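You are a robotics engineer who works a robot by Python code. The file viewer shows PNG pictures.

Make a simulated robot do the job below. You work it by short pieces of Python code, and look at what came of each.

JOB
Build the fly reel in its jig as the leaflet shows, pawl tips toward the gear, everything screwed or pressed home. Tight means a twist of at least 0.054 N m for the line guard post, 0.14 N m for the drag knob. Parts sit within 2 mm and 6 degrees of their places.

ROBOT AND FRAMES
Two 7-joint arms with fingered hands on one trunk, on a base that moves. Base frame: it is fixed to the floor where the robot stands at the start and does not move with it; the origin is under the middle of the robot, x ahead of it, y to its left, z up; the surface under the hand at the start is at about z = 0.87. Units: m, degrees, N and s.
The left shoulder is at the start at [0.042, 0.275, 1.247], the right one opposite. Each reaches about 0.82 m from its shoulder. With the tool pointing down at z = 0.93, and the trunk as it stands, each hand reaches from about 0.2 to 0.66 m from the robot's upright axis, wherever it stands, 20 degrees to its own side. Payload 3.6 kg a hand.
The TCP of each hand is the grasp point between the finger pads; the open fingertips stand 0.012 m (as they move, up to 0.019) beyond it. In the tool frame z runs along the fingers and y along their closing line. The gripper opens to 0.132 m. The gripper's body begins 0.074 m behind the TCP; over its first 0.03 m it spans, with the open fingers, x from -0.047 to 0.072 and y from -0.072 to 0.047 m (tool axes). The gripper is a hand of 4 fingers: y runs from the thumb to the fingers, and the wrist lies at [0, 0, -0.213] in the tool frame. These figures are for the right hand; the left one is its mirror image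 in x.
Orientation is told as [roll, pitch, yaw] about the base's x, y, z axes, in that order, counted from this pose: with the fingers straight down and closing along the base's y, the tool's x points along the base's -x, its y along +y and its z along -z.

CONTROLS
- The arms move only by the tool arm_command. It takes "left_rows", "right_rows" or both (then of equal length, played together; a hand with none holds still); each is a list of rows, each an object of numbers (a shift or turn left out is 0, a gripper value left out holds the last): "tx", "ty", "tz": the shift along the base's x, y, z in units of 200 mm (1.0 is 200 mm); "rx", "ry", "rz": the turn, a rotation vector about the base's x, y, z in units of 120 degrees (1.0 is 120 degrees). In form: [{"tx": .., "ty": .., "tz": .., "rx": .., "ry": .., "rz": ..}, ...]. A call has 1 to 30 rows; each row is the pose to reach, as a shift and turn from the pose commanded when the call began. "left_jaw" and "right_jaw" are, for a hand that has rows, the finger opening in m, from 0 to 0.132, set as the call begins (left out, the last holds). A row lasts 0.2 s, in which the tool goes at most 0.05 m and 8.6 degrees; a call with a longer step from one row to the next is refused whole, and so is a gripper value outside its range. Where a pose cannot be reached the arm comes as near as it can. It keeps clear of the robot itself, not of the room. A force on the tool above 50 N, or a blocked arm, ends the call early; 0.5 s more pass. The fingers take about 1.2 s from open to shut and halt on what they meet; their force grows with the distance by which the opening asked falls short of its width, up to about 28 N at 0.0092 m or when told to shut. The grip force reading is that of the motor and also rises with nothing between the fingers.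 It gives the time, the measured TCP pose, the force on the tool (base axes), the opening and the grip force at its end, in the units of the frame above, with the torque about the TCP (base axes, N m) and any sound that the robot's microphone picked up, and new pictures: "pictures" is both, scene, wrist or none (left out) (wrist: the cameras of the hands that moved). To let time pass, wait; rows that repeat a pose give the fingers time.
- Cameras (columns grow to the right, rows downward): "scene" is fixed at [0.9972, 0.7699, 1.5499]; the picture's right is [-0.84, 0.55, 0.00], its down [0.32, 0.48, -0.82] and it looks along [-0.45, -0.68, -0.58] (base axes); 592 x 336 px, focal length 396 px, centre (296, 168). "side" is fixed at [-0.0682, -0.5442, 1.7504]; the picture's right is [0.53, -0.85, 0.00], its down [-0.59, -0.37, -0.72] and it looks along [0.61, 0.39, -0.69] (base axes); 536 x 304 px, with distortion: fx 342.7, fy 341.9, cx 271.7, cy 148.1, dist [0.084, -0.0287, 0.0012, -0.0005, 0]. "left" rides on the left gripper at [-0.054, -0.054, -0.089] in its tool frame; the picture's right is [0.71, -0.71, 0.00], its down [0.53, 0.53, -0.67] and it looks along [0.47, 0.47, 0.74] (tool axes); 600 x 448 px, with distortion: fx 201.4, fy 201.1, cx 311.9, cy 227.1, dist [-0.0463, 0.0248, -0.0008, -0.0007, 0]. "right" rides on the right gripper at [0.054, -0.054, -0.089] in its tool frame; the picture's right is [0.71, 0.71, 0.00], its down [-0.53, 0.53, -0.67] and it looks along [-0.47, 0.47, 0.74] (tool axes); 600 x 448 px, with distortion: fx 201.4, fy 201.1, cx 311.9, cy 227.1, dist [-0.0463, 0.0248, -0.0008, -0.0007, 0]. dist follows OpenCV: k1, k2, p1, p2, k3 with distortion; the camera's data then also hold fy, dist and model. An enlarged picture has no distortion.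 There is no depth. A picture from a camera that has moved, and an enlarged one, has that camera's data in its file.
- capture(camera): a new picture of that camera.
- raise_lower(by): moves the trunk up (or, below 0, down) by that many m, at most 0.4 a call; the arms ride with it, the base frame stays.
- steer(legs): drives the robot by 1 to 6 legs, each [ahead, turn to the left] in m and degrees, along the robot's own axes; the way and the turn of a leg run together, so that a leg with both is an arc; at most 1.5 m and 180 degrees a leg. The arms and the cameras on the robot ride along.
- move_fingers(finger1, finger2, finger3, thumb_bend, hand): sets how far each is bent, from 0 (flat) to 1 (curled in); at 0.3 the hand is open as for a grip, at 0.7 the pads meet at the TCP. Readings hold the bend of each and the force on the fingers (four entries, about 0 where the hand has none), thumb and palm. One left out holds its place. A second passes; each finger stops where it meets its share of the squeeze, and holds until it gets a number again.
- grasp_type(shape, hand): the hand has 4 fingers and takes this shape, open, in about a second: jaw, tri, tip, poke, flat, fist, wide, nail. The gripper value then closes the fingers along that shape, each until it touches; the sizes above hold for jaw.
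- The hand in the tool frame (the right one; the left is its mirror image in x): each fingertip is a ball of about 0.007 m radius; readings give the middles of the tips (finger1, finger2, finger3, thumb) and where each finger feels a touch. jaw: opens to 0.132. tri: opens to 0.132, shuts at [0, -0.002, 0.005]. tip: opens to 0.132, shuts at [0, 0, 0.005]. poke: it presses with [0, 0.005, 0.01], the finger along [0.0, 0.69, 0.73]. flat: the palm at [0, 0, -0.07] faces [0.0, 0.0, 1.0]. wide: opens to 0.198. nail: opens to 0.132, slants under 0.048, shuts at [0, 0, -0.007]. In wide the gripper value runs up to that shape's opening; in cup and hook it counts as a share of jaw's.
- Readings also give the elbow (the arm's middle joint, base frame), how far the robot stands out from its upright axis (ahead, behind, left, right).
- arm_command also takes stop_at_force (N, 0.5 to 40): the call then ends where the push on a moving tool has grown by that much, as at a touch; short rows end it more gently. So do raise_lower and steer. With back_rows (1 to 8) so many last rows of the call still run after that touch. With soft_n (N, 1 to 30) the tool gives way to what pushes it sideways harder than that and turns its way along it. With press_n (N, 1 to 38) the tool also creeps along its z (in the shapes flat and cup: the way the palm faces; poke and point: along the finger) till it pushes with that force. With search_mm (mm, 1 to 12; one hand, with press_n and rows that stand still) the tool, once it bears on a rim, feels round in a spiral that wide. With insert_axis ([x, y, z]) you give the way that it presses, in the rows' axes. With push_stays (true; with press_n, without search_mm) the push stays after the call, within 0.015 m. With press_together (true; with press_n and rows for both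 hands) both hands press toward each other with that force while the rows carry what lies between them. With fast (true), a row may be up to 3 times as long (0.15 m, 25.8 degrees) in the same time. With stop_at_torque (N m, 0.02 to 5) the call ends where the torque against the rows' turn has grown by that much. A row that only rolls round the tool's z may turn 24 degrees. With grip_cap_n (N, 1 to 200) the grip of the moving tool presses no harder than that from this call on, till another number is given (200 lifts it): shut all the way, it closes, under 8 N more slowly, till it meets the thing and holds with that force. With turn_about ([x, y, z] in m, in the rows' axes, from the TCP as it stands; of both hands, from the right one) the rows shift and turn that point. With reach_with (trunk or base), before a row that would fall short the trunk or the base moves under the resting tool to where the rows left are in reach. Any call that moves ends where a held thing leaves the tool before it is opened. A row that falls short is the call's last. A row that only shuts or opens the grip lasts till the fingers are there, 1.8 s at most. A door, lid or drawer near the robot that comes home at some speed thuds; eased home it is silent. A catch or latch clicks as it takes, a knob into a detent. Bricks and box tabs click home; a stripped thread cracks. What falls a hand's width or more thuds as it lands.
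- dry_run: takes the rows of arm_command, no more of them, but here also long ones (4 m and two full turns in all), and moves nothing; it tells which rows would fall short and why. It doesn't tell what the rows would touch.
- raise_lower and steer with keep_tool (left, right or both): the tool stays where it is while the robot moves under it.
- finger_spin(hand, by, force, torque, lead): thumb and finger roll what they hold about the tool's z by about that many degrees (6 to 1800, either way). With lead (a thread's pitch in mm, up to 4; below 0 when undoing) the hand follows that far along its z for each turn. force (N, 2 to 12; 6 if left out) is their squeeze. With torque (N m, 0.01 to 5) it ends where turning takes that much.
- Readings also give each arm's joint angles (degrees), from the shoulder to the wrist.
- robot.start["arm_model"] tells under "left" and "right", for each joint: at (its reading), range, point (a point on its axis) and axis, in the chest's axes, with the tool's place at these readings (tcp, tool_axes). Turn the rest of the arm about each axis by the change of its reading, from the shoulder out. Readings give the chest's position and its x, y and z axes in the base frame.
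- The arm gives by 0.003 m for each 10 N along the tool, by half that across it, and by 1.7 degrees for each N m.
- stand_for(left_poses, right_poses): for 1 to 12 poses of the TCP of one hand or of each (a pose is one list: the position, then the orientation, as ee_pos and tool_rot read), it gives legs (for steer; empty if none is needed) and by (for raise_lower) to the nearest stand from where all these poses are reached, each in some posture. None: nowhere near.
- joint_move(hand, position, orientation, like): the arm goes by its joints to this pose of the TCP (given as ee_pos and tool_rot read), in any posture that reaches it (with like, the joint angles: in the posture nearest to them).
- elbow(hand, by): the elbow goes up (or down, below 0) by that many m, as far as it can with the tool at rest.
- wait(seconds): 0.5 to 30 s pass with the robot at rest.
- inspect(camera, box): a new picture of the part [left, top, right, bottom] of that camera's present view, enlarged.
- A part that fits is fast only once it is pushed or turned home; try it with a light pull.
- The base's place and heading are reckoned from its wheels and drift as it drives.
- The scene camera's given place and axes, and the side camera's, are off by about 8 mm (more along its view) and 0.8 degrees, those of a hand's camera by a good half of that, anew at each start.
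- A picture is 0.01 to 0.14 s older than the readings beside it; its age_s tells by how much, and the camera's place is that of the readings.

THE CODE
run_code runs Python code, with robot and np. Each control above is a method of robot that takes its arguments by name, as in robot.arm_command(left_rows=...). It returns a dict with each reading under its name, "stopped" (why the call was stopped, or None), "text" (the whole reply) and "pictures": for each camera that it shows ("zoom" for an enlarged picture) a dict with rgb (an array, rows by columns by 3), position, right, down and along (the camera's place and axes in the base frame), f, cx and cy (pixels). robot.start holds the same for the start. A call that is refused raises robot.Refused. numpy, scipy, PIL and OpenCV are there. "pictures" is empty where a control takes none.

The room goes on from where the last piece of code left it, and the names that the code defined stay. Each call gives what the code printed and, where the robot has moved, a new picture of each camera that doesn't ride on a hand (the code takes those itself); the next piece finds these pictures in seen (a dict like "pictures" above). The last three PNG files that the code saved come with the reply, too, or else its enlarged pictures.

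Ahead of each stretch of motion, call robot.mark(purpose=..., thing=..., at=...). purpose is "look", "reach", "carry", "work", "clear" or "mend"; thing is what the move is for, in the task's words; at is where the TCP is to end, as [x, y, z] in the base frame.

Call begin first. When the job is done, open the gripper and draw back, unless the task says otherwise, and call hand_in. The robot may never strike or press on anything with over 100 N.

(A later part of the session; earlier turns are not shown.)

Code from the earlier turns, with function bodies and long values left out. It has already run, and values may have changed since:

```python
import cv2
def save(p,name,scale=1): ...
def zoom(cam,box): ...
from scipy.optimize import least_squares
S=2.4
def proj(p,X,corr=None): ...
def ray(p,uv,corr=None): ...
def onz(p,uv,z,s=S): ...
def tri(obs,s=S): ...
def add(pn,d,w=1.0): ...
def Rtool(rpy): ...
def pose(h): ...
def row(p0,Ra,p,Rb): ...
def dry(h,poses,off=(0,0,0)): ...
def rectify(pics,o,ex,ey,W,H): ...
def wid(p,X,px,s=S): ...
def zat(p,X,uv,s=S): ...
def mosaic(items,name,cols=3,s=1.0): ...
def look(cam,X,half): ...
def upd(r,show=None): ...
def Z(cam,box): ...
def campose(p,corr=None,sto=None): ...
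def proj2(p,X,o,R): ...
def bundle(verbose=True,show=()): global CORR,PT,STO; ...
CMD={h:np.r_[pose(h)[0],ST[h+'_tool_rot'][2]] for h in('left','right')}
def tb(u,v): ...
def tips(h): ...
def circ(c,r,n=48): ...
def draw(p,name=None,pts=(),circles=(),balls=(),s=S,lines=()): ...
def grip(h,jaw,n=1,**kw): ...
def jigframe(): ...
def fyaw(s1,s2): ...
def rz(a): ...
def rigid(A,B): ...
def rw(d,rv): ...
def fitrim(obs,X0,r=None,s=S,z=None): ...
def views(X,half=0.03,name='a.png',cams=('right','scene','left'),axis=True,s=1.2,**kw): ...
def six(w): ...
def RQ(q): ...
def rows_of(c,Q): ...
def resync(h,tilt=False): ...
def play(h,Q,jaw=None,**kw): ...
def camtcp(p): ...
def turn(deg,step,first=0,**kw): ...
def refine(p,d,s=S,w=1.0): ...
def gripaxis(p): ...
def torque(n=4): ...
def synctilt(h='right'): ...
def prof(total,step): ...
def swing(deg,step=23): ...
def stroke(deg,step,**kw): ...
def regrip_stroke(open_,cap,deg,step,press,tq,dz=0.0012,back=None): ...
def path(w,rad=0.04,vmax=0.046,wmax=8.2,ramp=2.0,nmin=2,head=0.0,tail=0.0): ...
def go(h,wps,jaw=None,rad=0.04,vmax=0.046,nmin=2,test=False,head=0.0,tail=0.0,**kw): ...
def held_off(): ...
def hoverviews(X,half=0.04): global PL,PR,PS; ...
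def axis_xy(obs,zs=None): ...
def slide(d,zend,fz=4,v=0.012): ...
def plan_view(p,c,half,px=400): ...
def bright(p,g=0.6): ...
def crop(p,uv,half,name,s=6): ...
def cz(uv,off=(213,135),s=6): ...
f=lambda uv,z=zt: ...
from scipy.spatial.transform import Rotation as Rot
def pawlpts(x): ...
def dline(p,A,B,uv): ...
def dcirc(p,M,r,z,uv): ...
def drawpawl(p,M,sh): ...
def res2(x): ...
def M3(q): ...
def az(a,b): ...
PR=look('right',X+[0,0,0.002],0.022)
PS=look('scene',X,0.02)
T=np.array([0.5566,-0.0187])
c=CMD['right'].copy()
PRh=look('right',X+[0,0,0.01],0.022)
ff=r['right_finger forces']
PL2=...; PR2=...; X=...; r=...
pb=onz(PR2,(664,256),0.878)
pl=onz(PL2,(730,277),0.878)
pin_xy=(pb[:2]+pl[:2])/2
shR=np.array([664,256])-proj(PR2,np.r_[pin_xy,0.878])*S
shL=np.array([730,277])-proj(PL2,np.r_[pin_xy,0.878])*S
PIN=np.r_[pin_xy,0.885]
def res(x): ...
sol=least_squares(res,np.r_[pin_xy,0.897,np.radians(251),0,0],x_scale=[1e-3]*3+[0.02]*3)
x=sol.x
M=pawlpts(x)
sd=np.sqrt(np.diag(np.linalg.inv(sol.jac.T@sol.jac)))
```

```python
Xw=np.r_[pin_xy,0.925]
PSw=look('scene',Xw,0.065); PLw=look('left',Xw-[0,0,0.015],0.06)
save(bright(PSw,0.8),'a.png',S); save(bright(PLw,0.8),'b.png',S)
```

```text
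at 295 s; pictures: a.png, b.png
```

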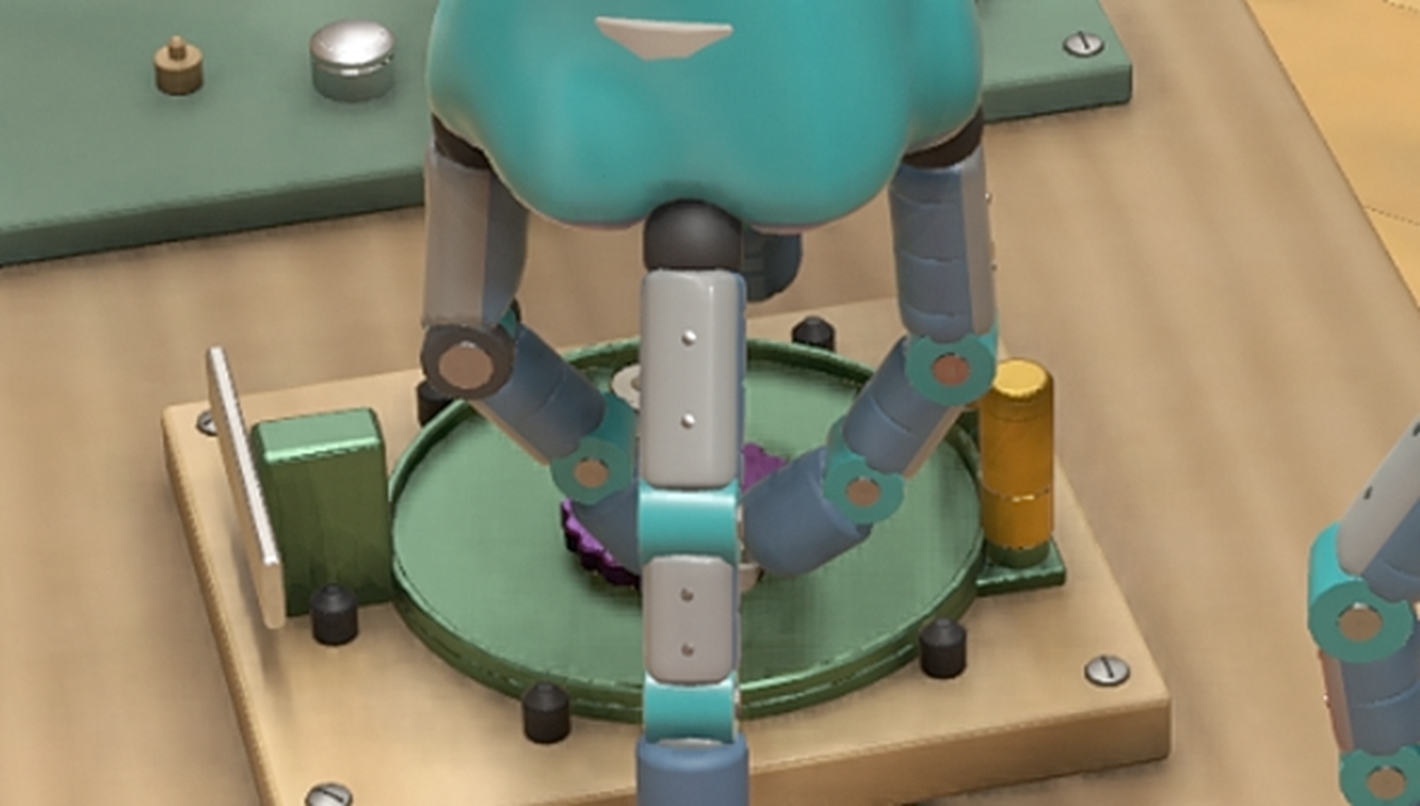

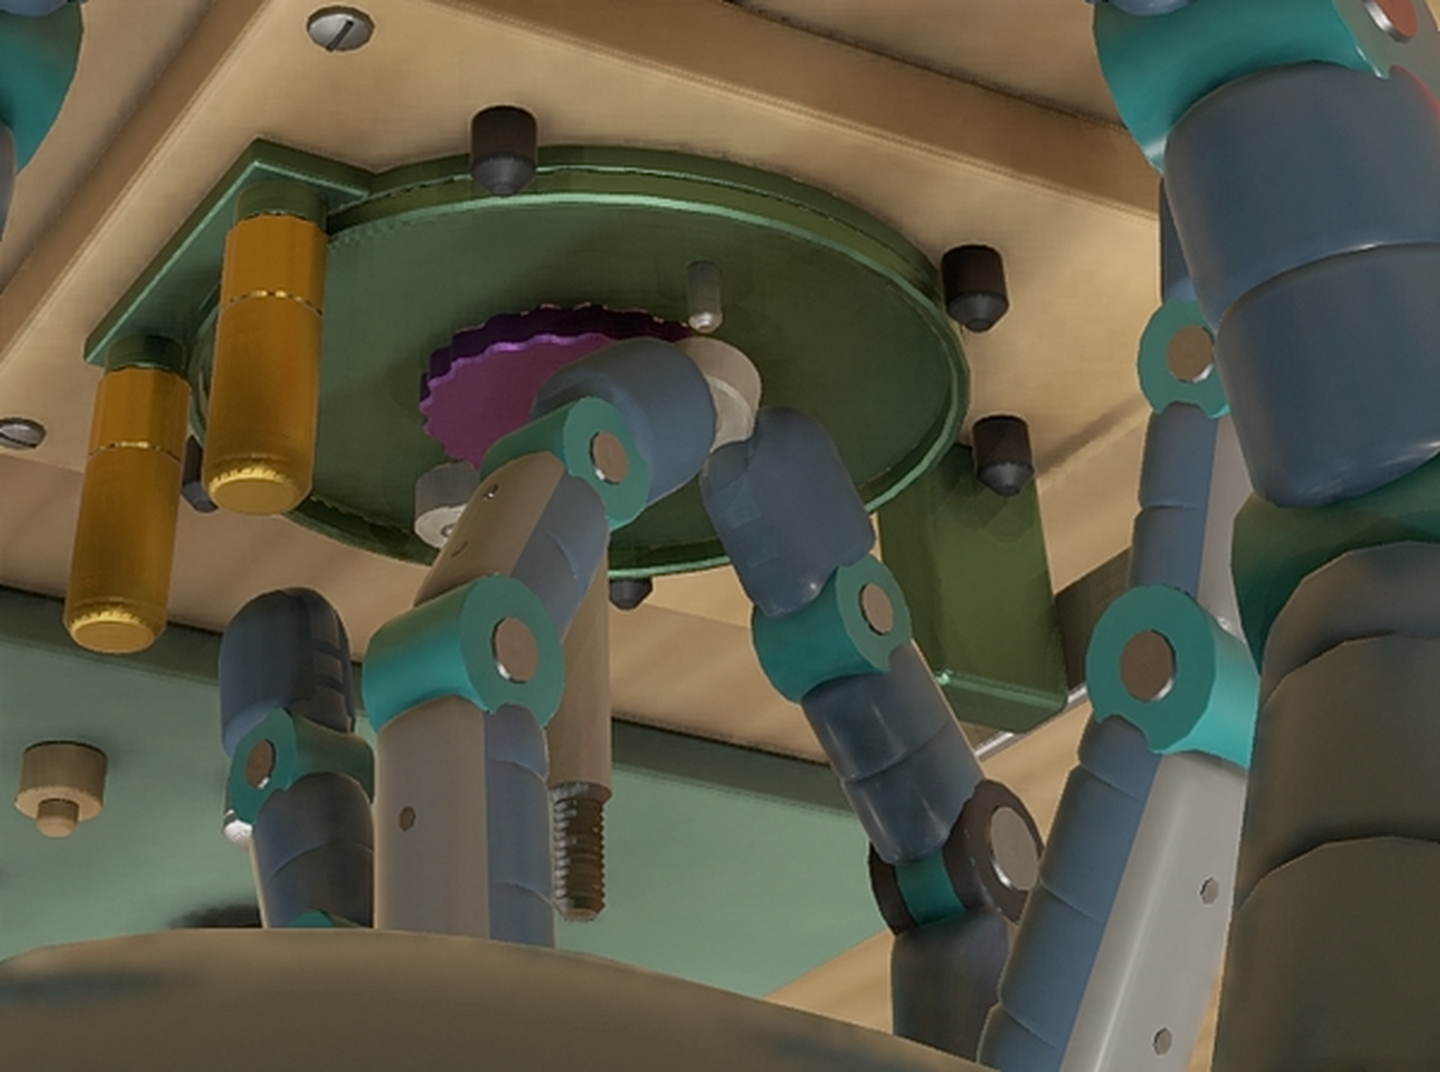

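```python
jd=tri([(PSw,(590,472)),(PLw,(876,608))]); jm=tri([(PSw,(465,366)),(PLw,(1015,848))])
f1=tri([(PSw,(385,442)),(PLw,(945,682))]); f2=tri([(PSw,(262,462)),(PLw,(1063,700))])
ua=np.radians(-17.5); U=np.array([np.cos(ua),np.sin(ua),0]); V=np.array([-np.sin(ua),np.cos(ua),0])
SP3=np.array([0.5467,-0.0505,0])
uvz=lambda X:np.array([(X-SP3)@U,(X-SP3)@V,X[2]])
print('jd',jd,'jm',jm,'foot',uvz(f1),uvz(f2))
p0,Ra=pose('right'); tc=gripaxis(PR2)
xa=np.array([np.cos(np.radians(56)),np.sin(np.radians(56)),0])
jdc=jd-xa*((jd-tc)@xa); jmc=jm-xa*((jm-tc)@xa); print('rel',(jdc-tc)*1000,(jmc-tc)*1000)
Rp=Rot.from_rotvec([x[4],x[5],0])*Rot.from_rotvec([0,0,x[3]]); Bm=M([0,0,-6.3])
def target(frac,azd=252,zb=0.8785):
    Rt=Rot.from_rotvec([x[4]*(1-frac),x[5]*(1-frac),0])*Rot.from_rotvec([0,0,np.radians(azd)]); D=Rt*Rp.inv()
    return D,(lambda Y:np.r_[pin_xy,zb]+D.apply(Y-Bm))
for frac in (1,0.85):
    D,F=target(frac); print(frac,np.degrees(D.as_rotvec()))
    for n,Y in (('jd',jdc),('jm',jmc),('tcp',tc),*[(f'tip{i}',t-p0+tc) for i,t in enumerate(tips('right'))],('palm',tc+[0,0,0.07])): print('  ',n,(uvz(F(Y))*1000).round(1))
```

```text
jd [ 0.5775 -0.0239  0.9155] jm [ 0.594  -0.0335  0.9368] foot [0.0502 0.0073 0.9086] [0.0704 0.0051 0.9066]
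rel [ 15.9607 -10.7657  11.3478] [ 31.7417 -21.41    32.6115]
1 [15.614  16.1268 -6.5841]
   jd [ 24.1  21.3 893.6]
   jm [ 47.4  10.5 906. ]
   tcp [  3.9  30.3 890.4]
   tip0 [-27.9 -38.8 883.6]
   tip1 [ -3.8  33.3 890.7]
   tip2 [ 33.1  99.7 890.8]
   tip3 [ 10.   28.  882.5]
   palm [ 27.1  17.  955.1]
0.85 [13.5644 13.4559 -6.5313]
   jd [ 23.3  21.7 895.1]
   jm [ 45.8  11.1 909. ]
   tcp [  3.3  30.6 890.6]
   tip0 [-28.2 -38.7 883.7]
   tip1 [ -4.4  33.6 890.4]
   tip2 [ 32.4 100.  891. ]
   tip3 [  9.7  28.1 883.1]
   palm [ 22.9  18.8 956.8]
at 295 s; pictures: none, as the robot has not moved
```

```python
def toq(R,yaw0):
    z=R.apply([0,0,1]); a=np.cross([0,0,1],z); n=np.linalg.norm(a); tv=a/max(n,1e-9)*np.arcsin(n)
    y=np.degrees((Rot.from_rotvec(tv).inv()*R).as_rotvec()[2]); y+=360*round((yaw0-y)/360)
    return np.r_[y,np.degrees(tv[:2])]
def target(lean,azd=252.5,zb=0.8825,side=0.0):
    D1=Rot.from_rotvec(xa*np.radians(lean))*Rot.from_rotvec(np.cross([0,0,1],xa)*np.radians(side)); t=(D1*Rp).apply([1,0,0]); dy=azd-np.degrees(np.arctan2(t[1],t[0]))%360
    D=Rot.from_rotvec([0,0,np.radians(dy)])*D1
    return D,(lambda Y:np.r_[pin_xy,zb]+D.apply(Y-Bm))
for lean,side in ((17.5,0),(17.5,-1),(19,0)):
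    D,F=target(lean,side=side); print(lean,side,'q',toq(D*RQ(CMD['right']),56).round(1),'pawl',toq(D*Rp,252).round(1))
    for n,Y in (('jd',jdc),('jm',jmc),('tcp',tc),*[(f'tip{i}',t-p0+tc) for i,t in enumerate(tips('right'))]): print('  ',n,(uvz(F(Y))*1000).round(1))
# rim of the frame
print('rim',uvz(tri([(PSw,(640,693)),(PLw,(700,212))])))
```

```text
17.5 0 q [49.6 11.4 13.3] pawl [252.6  -5.1  -2. ]
   jd [ 23.3  22.7 899.8]
   jm [ 45.9  13.2 914.4]
   tcp [  3.2  31.2 894.8]
   tip0 [-27.5 -38.6 891.3]
   tip1 [ -4.5  34.1 894.4]
   tip2 [ 31.7 100.8 891.7]
   tip3 [  9.8  28.5 887.5]
17.5 -1 q [49.7 12.1 12.7] pawl [252.6  -4.3  -2.6]
   jd [ 23.2  22.5 899.8]
   jm [ 45.7  12.7 914.3]
   tcp [  3.1  31.  894.8]
   tip0 [-27.5 -38.8 890. ]
   tip1 [ -4.5  34.  894.3]
   tip2 [ 31.6 100.7 893. ]
   tip3 [  9.7  28.4 887.4]
19 0 q [49.5 12.3 14.4] pawl [252.6  -4.1  -0.8]
   jd [ 23.7  22.5 899.2]
   jm [ 46.6  12.8 913.1]
   tcp [  3.5  31.1 894.7]
   tip0 [-27.4 -38.7 891.3]
   tip1 [ -4.2  34.  894.5]
   tip2 [ 32.  100.7 891.7]
   tip3 [  9.9  28.4 887.2]
rim [0.0114 0.017  0.8571]
at 295 s; pictures: none, as the robot has not moved
```

```python
D,F=target(18,zb=0.8878)
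c=CMD['right'].copy(); rv=D.as_rotvec(); Q=[]
goal=np.r_[pin_xy,0.8878]
for k in (0.1,0.3,0.55,0.8,0.95,1,1):
    Dk=Rot.from_rotvec(rv*k); tk=Bm+(goal-Bm)*k**1.5+Dk.apply(tc-Bm)
    Q.append(np.r_[c[:3]+(tk-tc)+(p0-c[:3])*0.4*k,toq(Dk*RQ(c),56)])
Q=np.array(Q); print(Q.round(4))
print(robot.dry_run(right_rows=rows_of(c,Q))['text'].split('\n')[0])
o2,R2=campose(PR2); pb2=pb.copy(); pin2=pin_xy.copy(); M2=M
r=play('right',Q)
print(r['right_fingertips'])
X=np.r_[pin_xy,0.888]
PR3=look('right',X+[0,-0.002,0.002],0.014); PL3=look('left',X,0.014); PS3=look('scene',X,0.04)
save(bright(PR3),'a.png',S); save(bright(PL3),'b.png',S); save(bright(PS3),'c.png',S)
```

```text
[[ 0.5569 -0.0189  0.9058 55.3578  1.0978  1.4277]
 [ 0.5574 -0.0193  0.9052 54.072   3.3411  4.2456]
 [ 0.5581 -0.0197  0.904  52.4592  6.2336  7.6957]
 [ 0.5586 -0.0201  0.9025 50.8353  9.2232 11.0622]
 [ 0.559  -0.0203  0.9015 49.8536 11.0631 13.0402]
 [ 0.5591 -0.0204  0.9011 49.5248 11.6841 13.6924]
 [ 0.5591 -0.0204  0.9011 49.5248 11.6841 13.6924]]
every row is in reach
t 296.9 stop: None | pos [0.5596, -0.0193, 0.9005] rot [18.1, 0.1, 49.5] F [0.2, 0.5, 0.9] T [-0.03, 0.02, 0.03] gap 0.0119 grip 5.7 ff [0.1, 3.7, 0.0, 0.0, 3.6, 0.1]
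   > right_touch: [-, [0.0015, 0.007, 0.0103], -, [0.0005, -0.0048, 0.0047]]
   > right joints allow a turn about the tool's z of: [80.0, -270.0]
   meas-cmd mm [ 0.5  1.1 -0.6] q [57.1, 15.7, -66.3, 68.3, -103.2, 79.4, 97.5]
[[0.0763, 0.0001, 0.0039], [0.0003, 0.0077, 0.0029], [-0.0752, -0.0002, 0.0029], [-0.0002, -0.0085, 0.0034]]
at 297 s; pictures: scene, side, a.png, b.png, c.png
```

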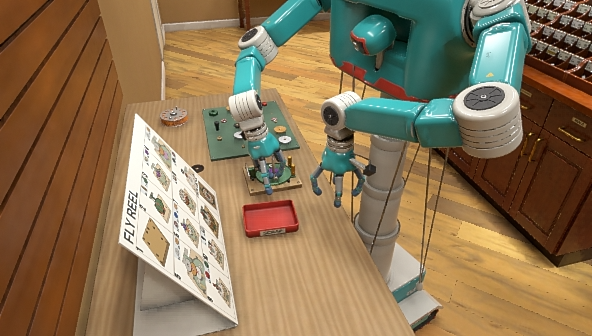

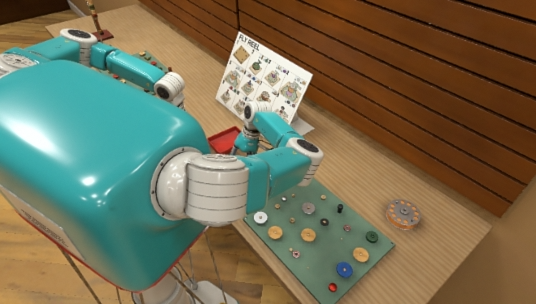

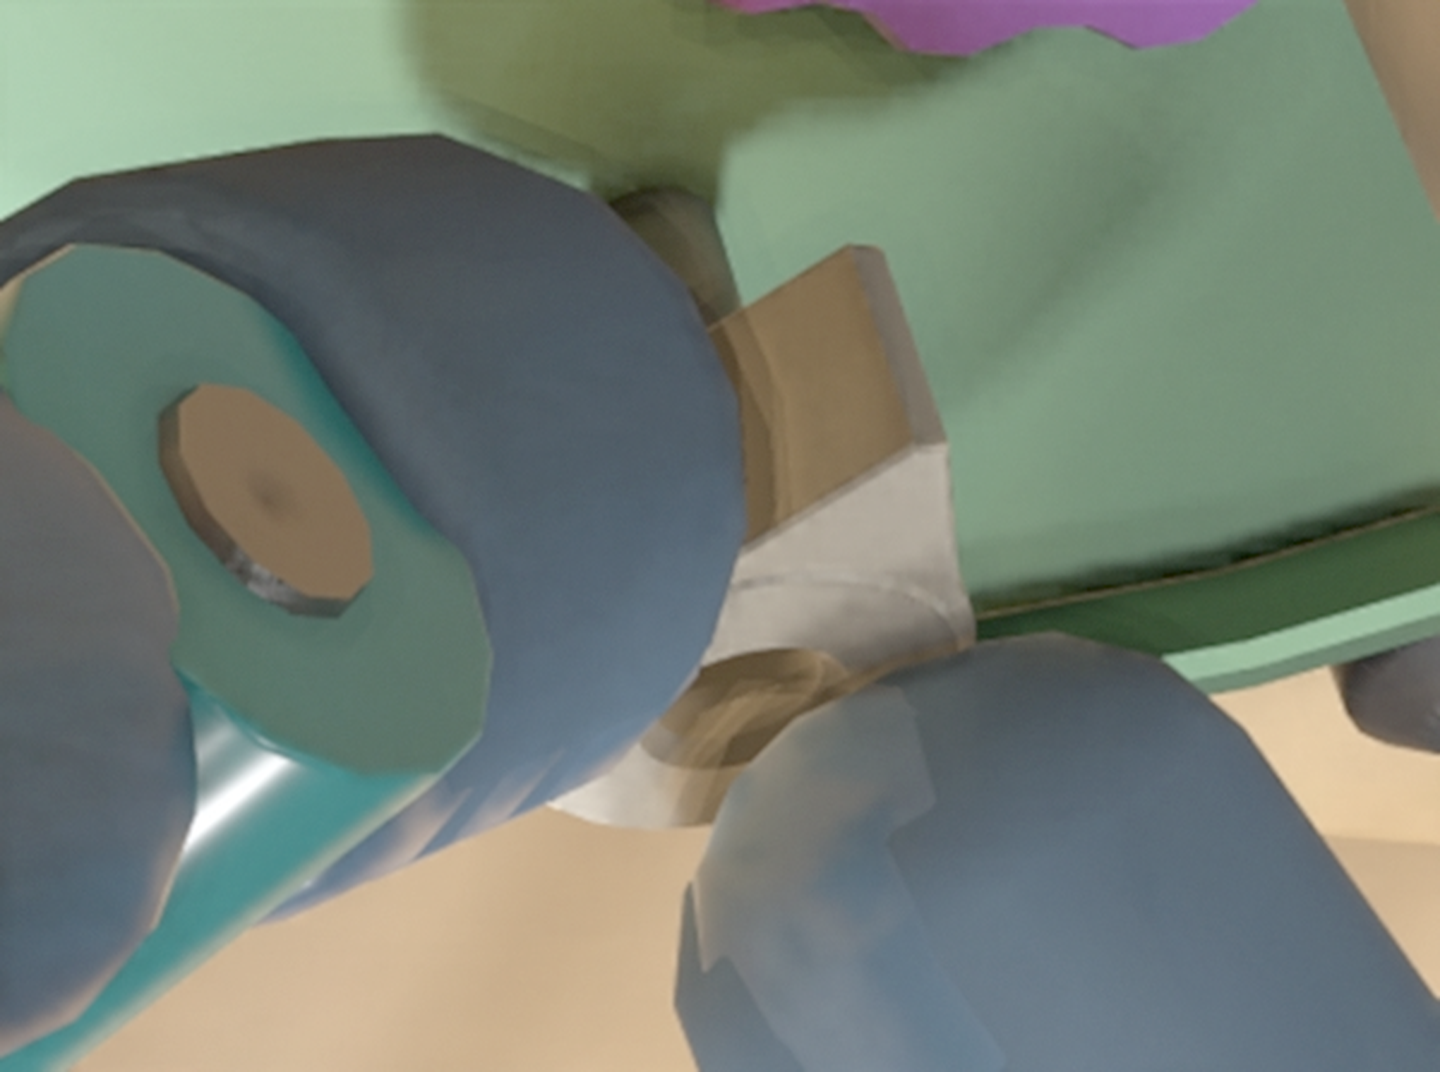

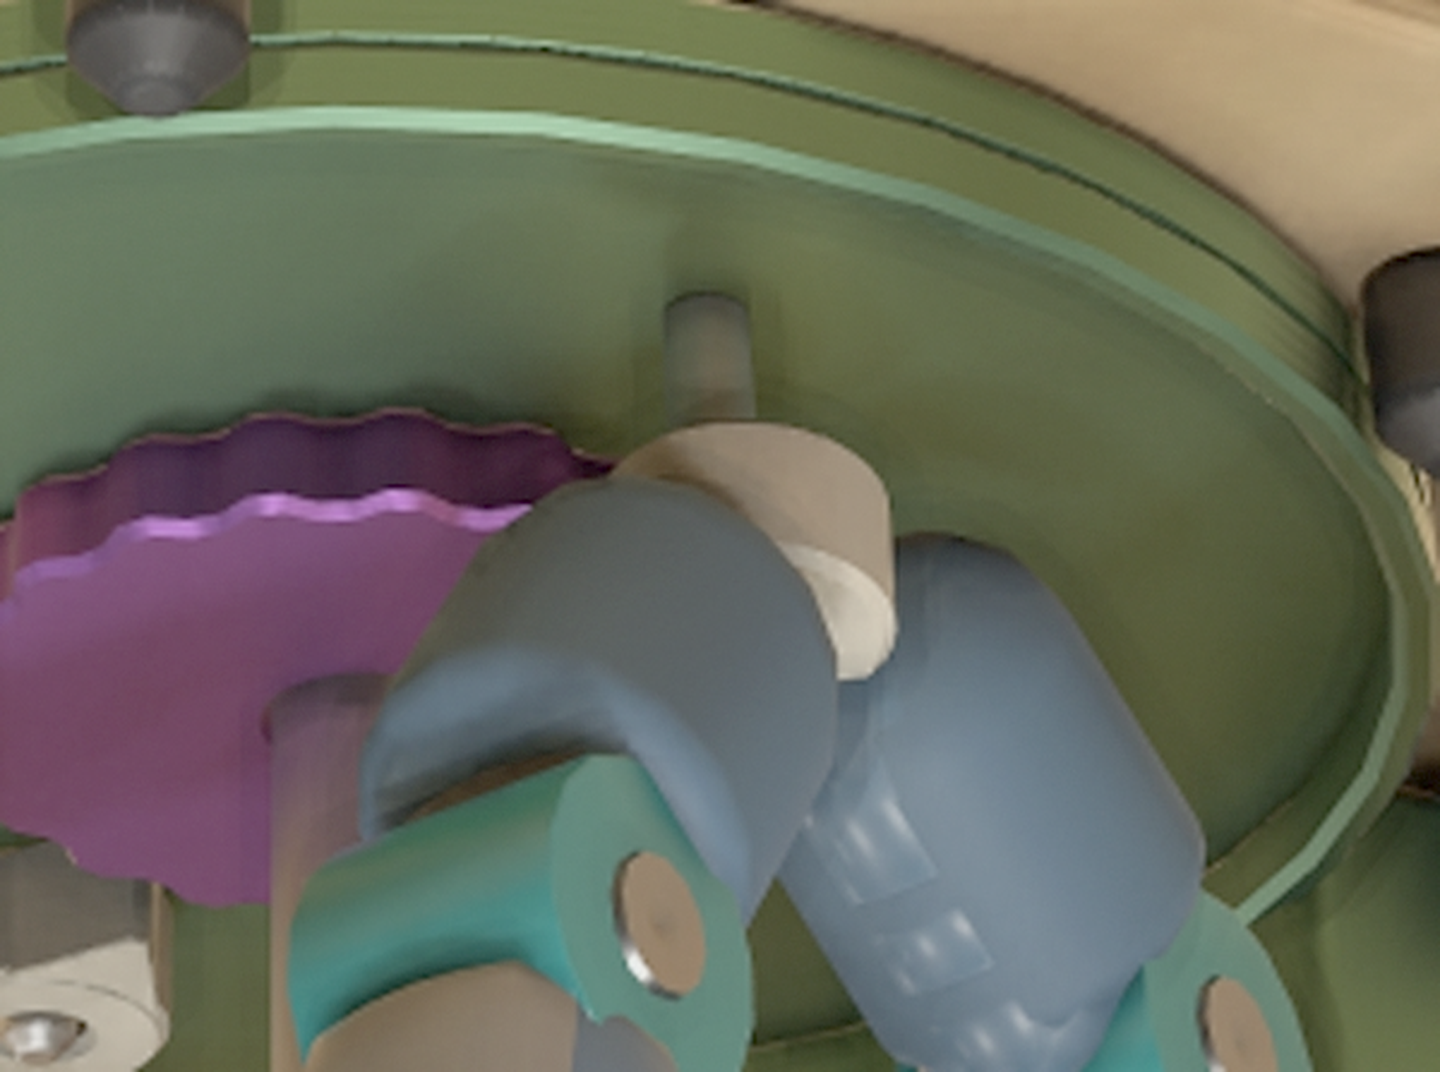

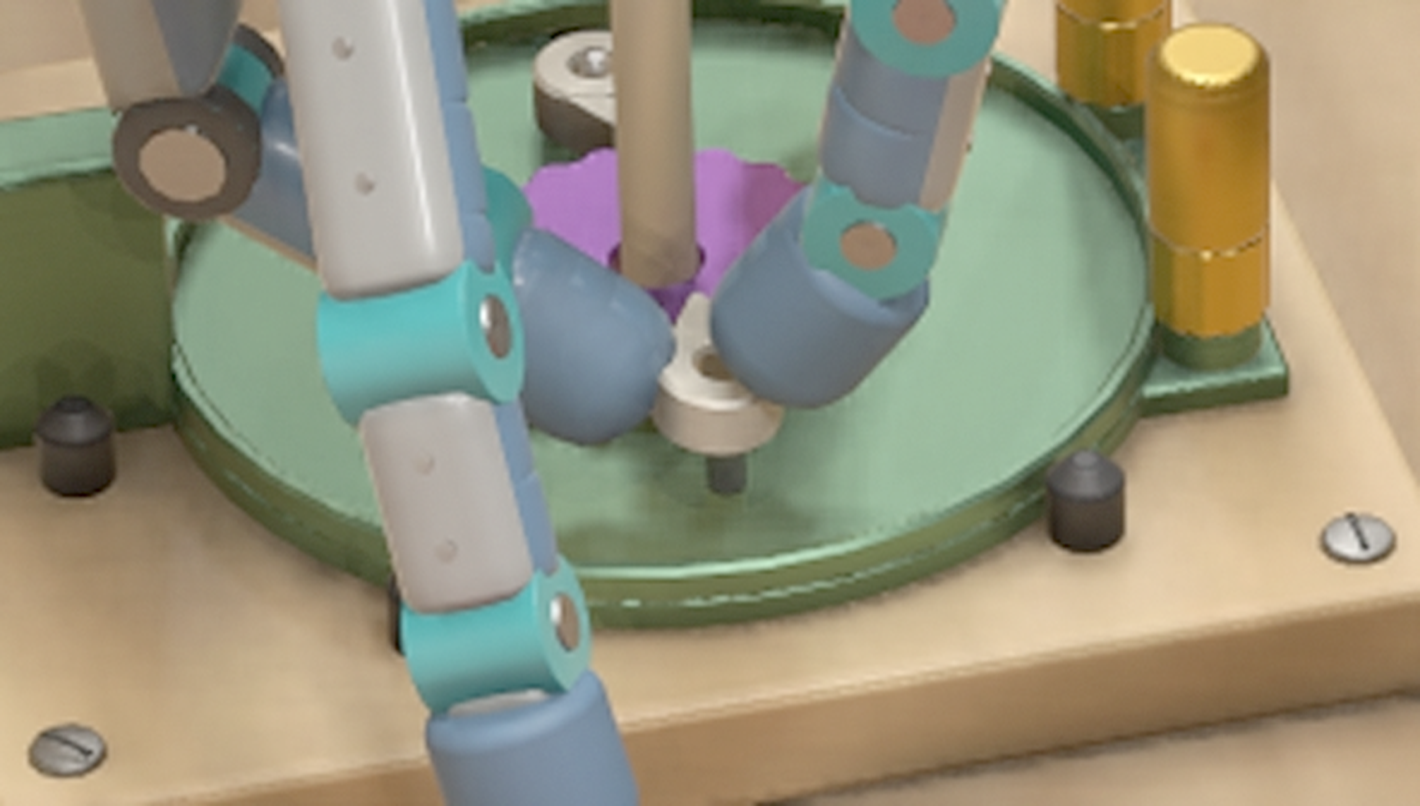

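```python
def Mv(xy,z): return lambda q:np.r_[xy,z]+np.array(q)/1000
def side_res(p,xy,r,uv):
    o,d=ray(p,np.array(uv)/S); n=np.array([-d[1],d[0]]); n/=np.linalg.norm(n); return abs(n@(o[:2]-xy))-r
sp_=least_squares(lambda q:np.r_[[dcirc(PR3,Mv(q,0.878),2.0,0,np.array(u))/4 for u in ((612,204),(640,190),(680,188),(712,205))],[side_res(PR3,q,0.002,u)/1e-4 for u in ((722,230),(741,305))]],pin_xy,x_scale=1e-3)
print(sp_.x,sp_.fun.round(1))
shR=(proj(PR3,np.r_[sp_.x,0.878])-proj(PR3,np.r_[pin_xy,0.878]))*S
shL=np.array([707,316])-proj(PL3,np.r_[pin_xy,0.878])*S; shS=np.array([727,483])-proj(PS3,np.r_[pin_xy,0.878])*S; print(shR,shL,shS)
def res(x):
    M=pawlpts(x); r=[]
    R_=lambda u:np.array(u)-shR; L_=lambda u:np.array(u)-shL; S_=lambda u:np.array(u)-shS
    for q,u in (([11.3,.46,-6.3],(849,244)),([11.3,-.46,-6.3],(881,250)),([11.3,.46,-.3],(913,445)),([11.3,-.46,-.3],(944,442))): r+=list((proj(PR3,M(q))*S-R_(u))/6)
    r+=[dline(PR3,M([11.3,0.46,-0.3]),M([4.8,4.25,-0.3]),R_((745,548)))/6,dline(PR3,M([11.3,0.46,-6.3]),M([4.8,4.25,-6.3]),R_((712,328)))/6,dline(PR3,M([11.3,-0.46,-0.3]),M([5.45,-3.9,-0.3]),R_((960,585)))/6]
    r+=[dcirc(PR3,M,6.1,0,R_(u))/5 for u in ((735,586),(820,578),(900,594),(955,632),(555,806),(620,824),(700,826))]
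    r+=[dcirc(PR3,M,2.9,0,R_(u))/6 for u in ((642,745),(700,768),(848,678))]
    r+=[dcirc(PL3,M,6.5,-6.0,L_(u))/4 for u in ((620,467),(680,432),(750,421),(820,433),(870,470),(889,510))]
    r+=[dcirc(PL3,M,6.5,-0.45,L_(u))/4 for u in ((800,546),(850,562),(885,595))]
    r+=[dcirc(PS3,M,6.5,-6.0,S_(u))/2 for u in ((665,437),(690,450),(720,454),(760,444),(778,425))]
    r+=list((proj(PS3,M([11.3,0,-.2]))*S-S_((698,294)))/3)
    return np.array(r)
sol=least_squares(res,np.r_[pin_xy,0.894,np.radians(252),0,0],x_scale=[1e-3]*3+[0.02]*3); x=sol.x; M=pawlpts(x)
sd=np.sqrt(np.diag(np.linalg.inv(sol.jac.T@sol.jac))); PIN=np.r_[pin_xy,0.8857]
print(sol.fun.round(1)); print('top',x[:3],'az',np.degrees(x[3]),'tilt',np.degrees(x[4:]),'off',(M([0,0,-6.3])-PIN)*1000,'sd',sd[:3]*1000,np.degrees(sd[3:]))
mosaic([drawpawl(PR3,M,shR)[150:850,450:1050],drawpawl(PL3,M,shL)[200:900,450:1050],cv2.resize(drawpawl(PS3,M,shS)[220:570,570:870],None,fx=2,fy=2)],'a.png',3)
```

```text
[ 0.5568 -0.0194] [-0.5  0.1  0.3  0.4  0.3 -0.8]
[ 31.9656 -17.3959] [-0.6836 -9.6075] [14.0795 -0.3214]
[ 0.1  0.9  0.1  0.3  0.  -0.1  0.2  0.7 -0.7  0.7 -0.6 -0.1 -0.7 -1.8 -0.8 -0.7 -0.4  0.4 -0.7  0.6  0.5 -0.1  0.4  0.9  1.  -0.3 -0.4 -1.1 -0.5 -0.8  1.1
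  0.8  0.3 -0.3 -0.9 -0.4 -0.4]
top [ 0.5585 -0.0176  0.8937] az 251.96909183092825 tilt [-6.5319 -2.2737] off [1.1193 0.4364 1.7327] sd [0.0674 0.0656 0.0434] [0.5614 0.5157 0.8168]
at 297 s; pictures: a.png
```

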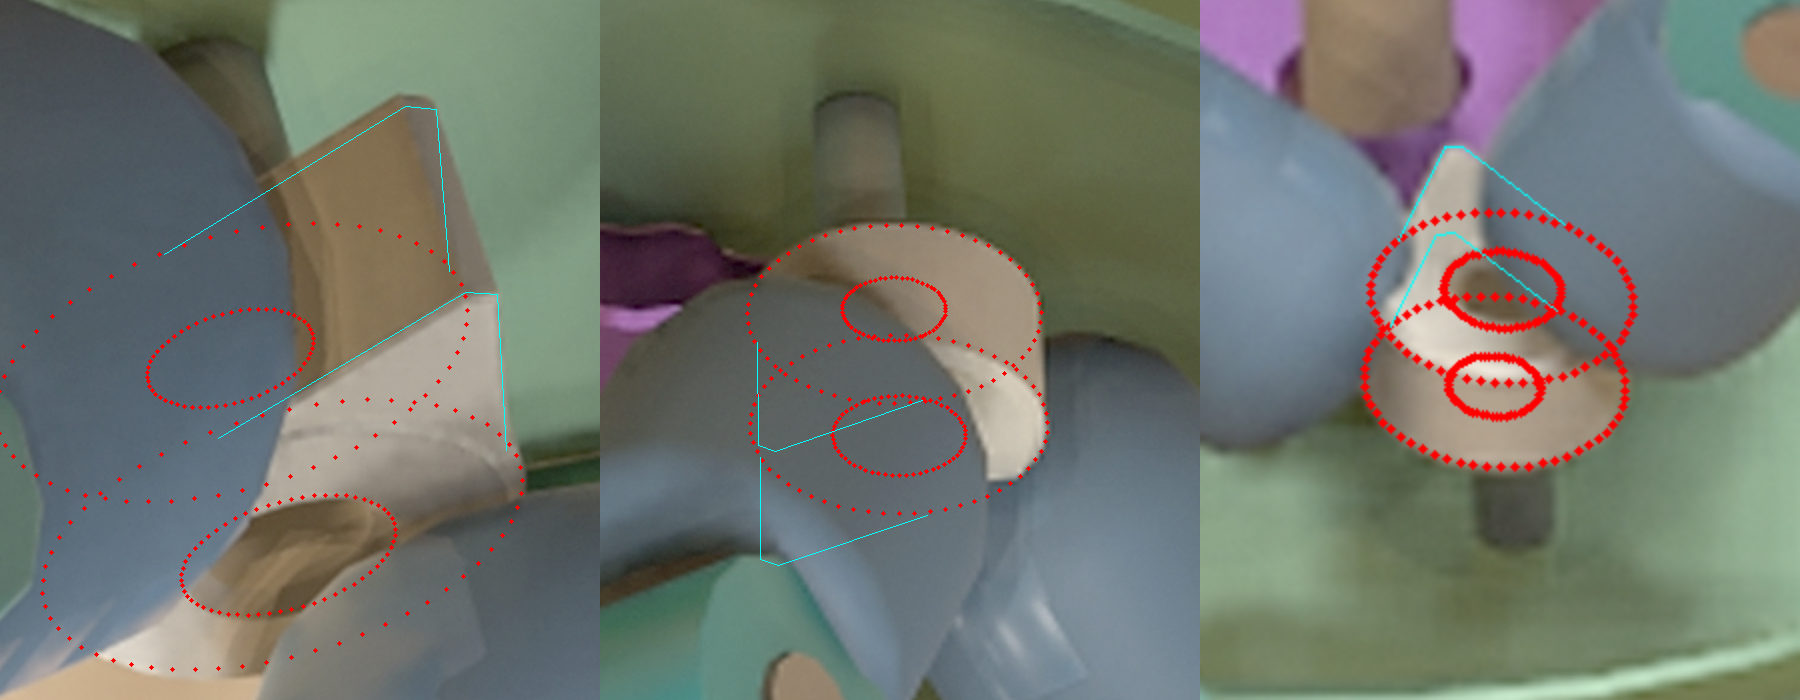

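```python
c=CMD['right'].copy(); c[:2]+=[-0.0011,-0.0006]
Q=[c+[0,0,-dz,0,0,0] for dz in (0.0,0.0004,0.0012,0.002,0.003,0.004,0.0052)]
r=play('right',np.array(Q),stop_at_force=2.5)
print(r['right_fingertips'])
X=np.r_[pin_xy,0.886]
PR4=look('right',X+[0,-0.002,0.002],0.014); PL4=look('left',X,0.014); PS4=look('scene',X,0.04)
save(bright(PS4),'a.png',S); mosaic([draw(bright(PL4),s=1.4),draw(bright(PR4),s=1.4)],'b.png',2)
```

```text
t 298.7 stop: None | pos [0.5582, -0.0208, 0.894] rot [17.9, 0.1, 49.7] F [0.9, -0.3, -0.3] T [0.02, 0.03, -0.01] gap 0.0106 grip 6.1 ff [0.0, 3.6, 0.0, 0.0, 3.9, 0.0]
   > right_touch: [-, [-0.0002, 0.0072, 0.011], -, [-0.0001, -0.0036, 0.0048]]
   > right joints allow a turn about the tool's z of: [80.0, -270.0]
   meas-cmd mm [ 0.2  0.2 -1.9] q [56.7, 15.6, -66.6, 67.9, -103.5, 78.9, 97.1]
[[0.0763, 0.0001, 0.0039], [-0.0001, 0.0088, 0.0039], [-0.0752, -0.0002, 0.0029], [0.0006, -0.0083, 0.0029]]
at 299 s; pictures: scene, side, a.png, b.png
```

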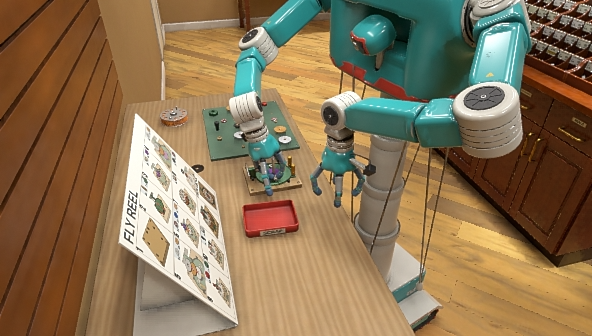

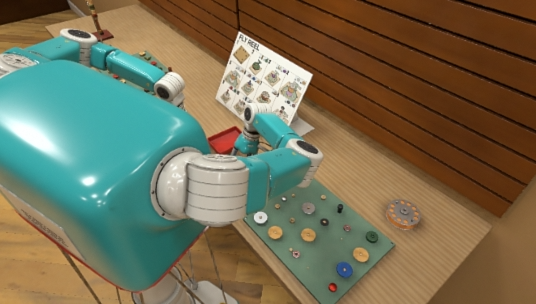

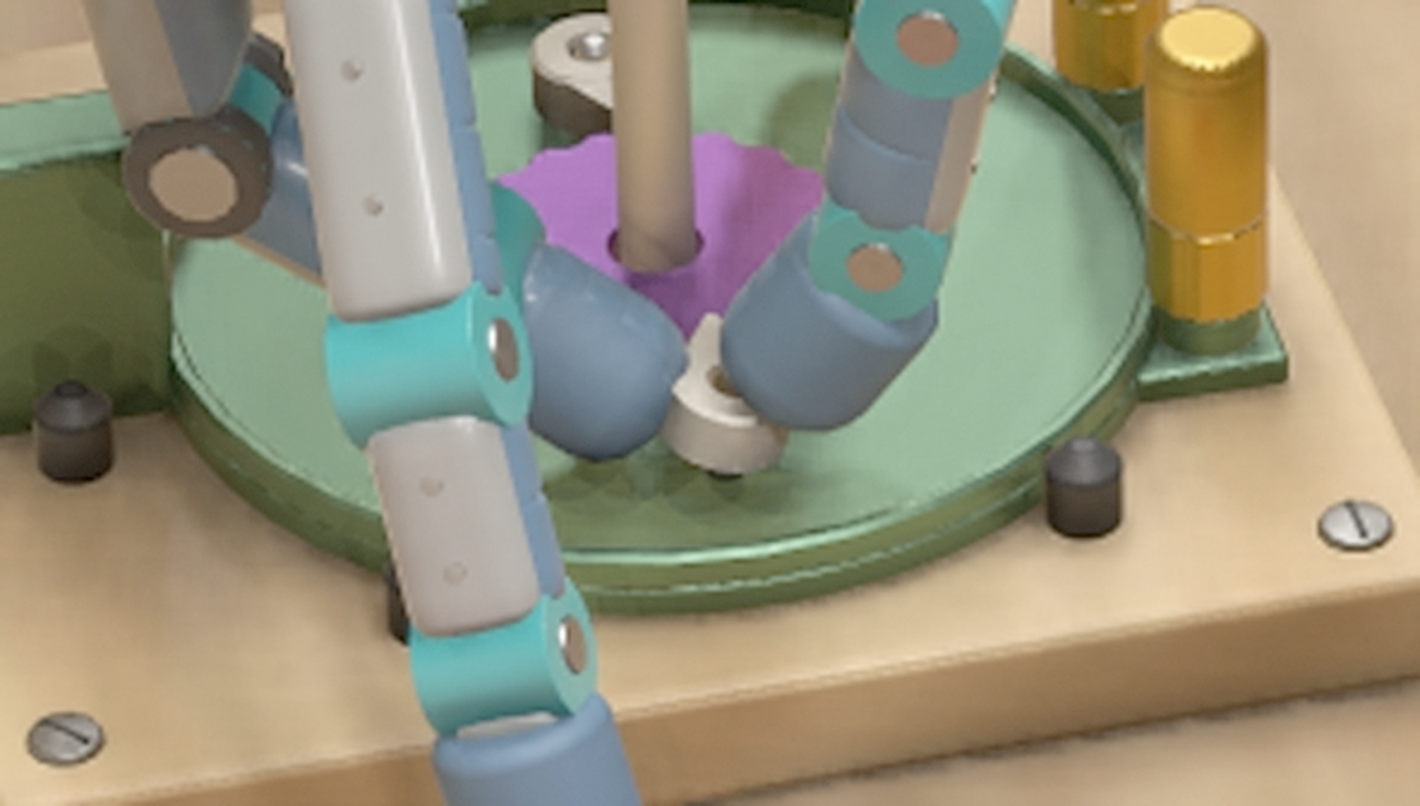

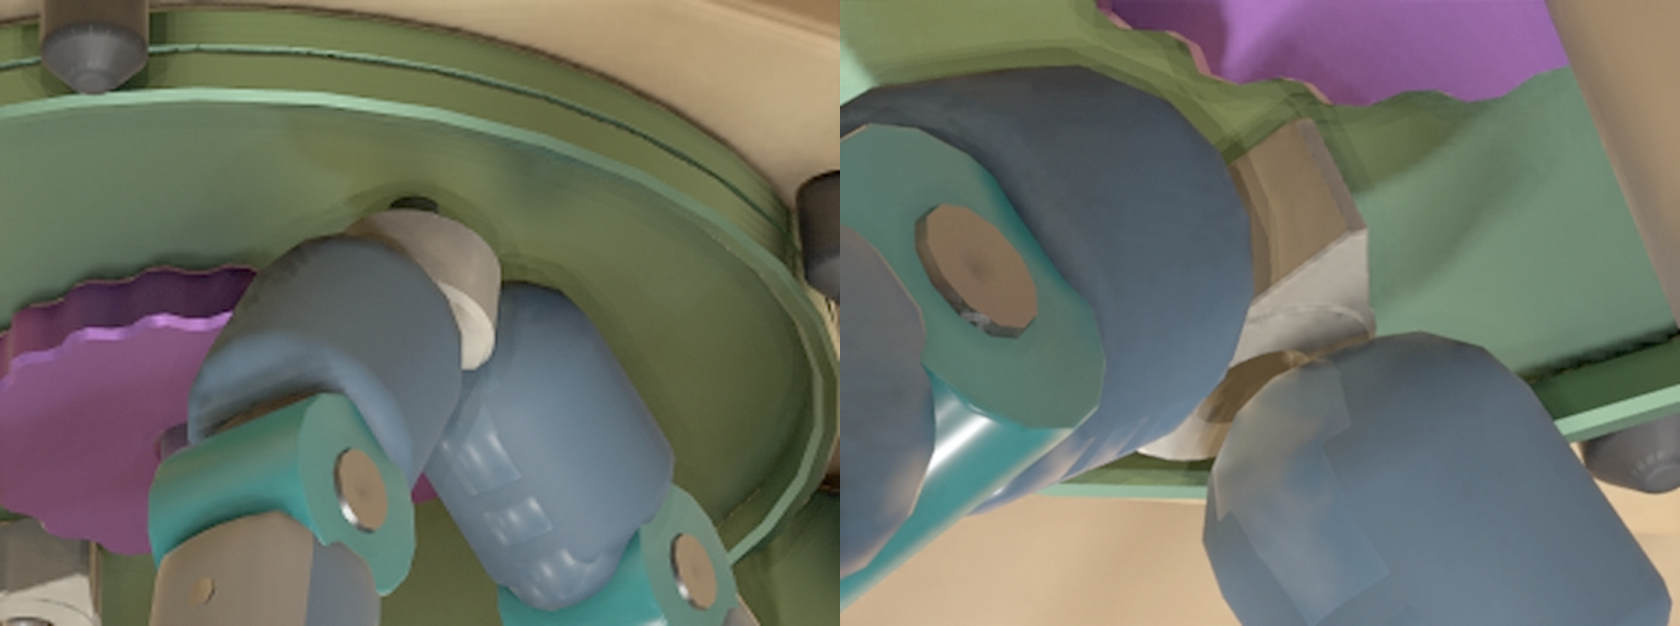

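```python
save(bright(PR4),'a.png',S); save(bright(PL4),'b.png',S); save(bright(look('scene',X,0.014)),'c.png',S)
```

```text
at 299 s; pictures: a.png, b.png, c.png
```

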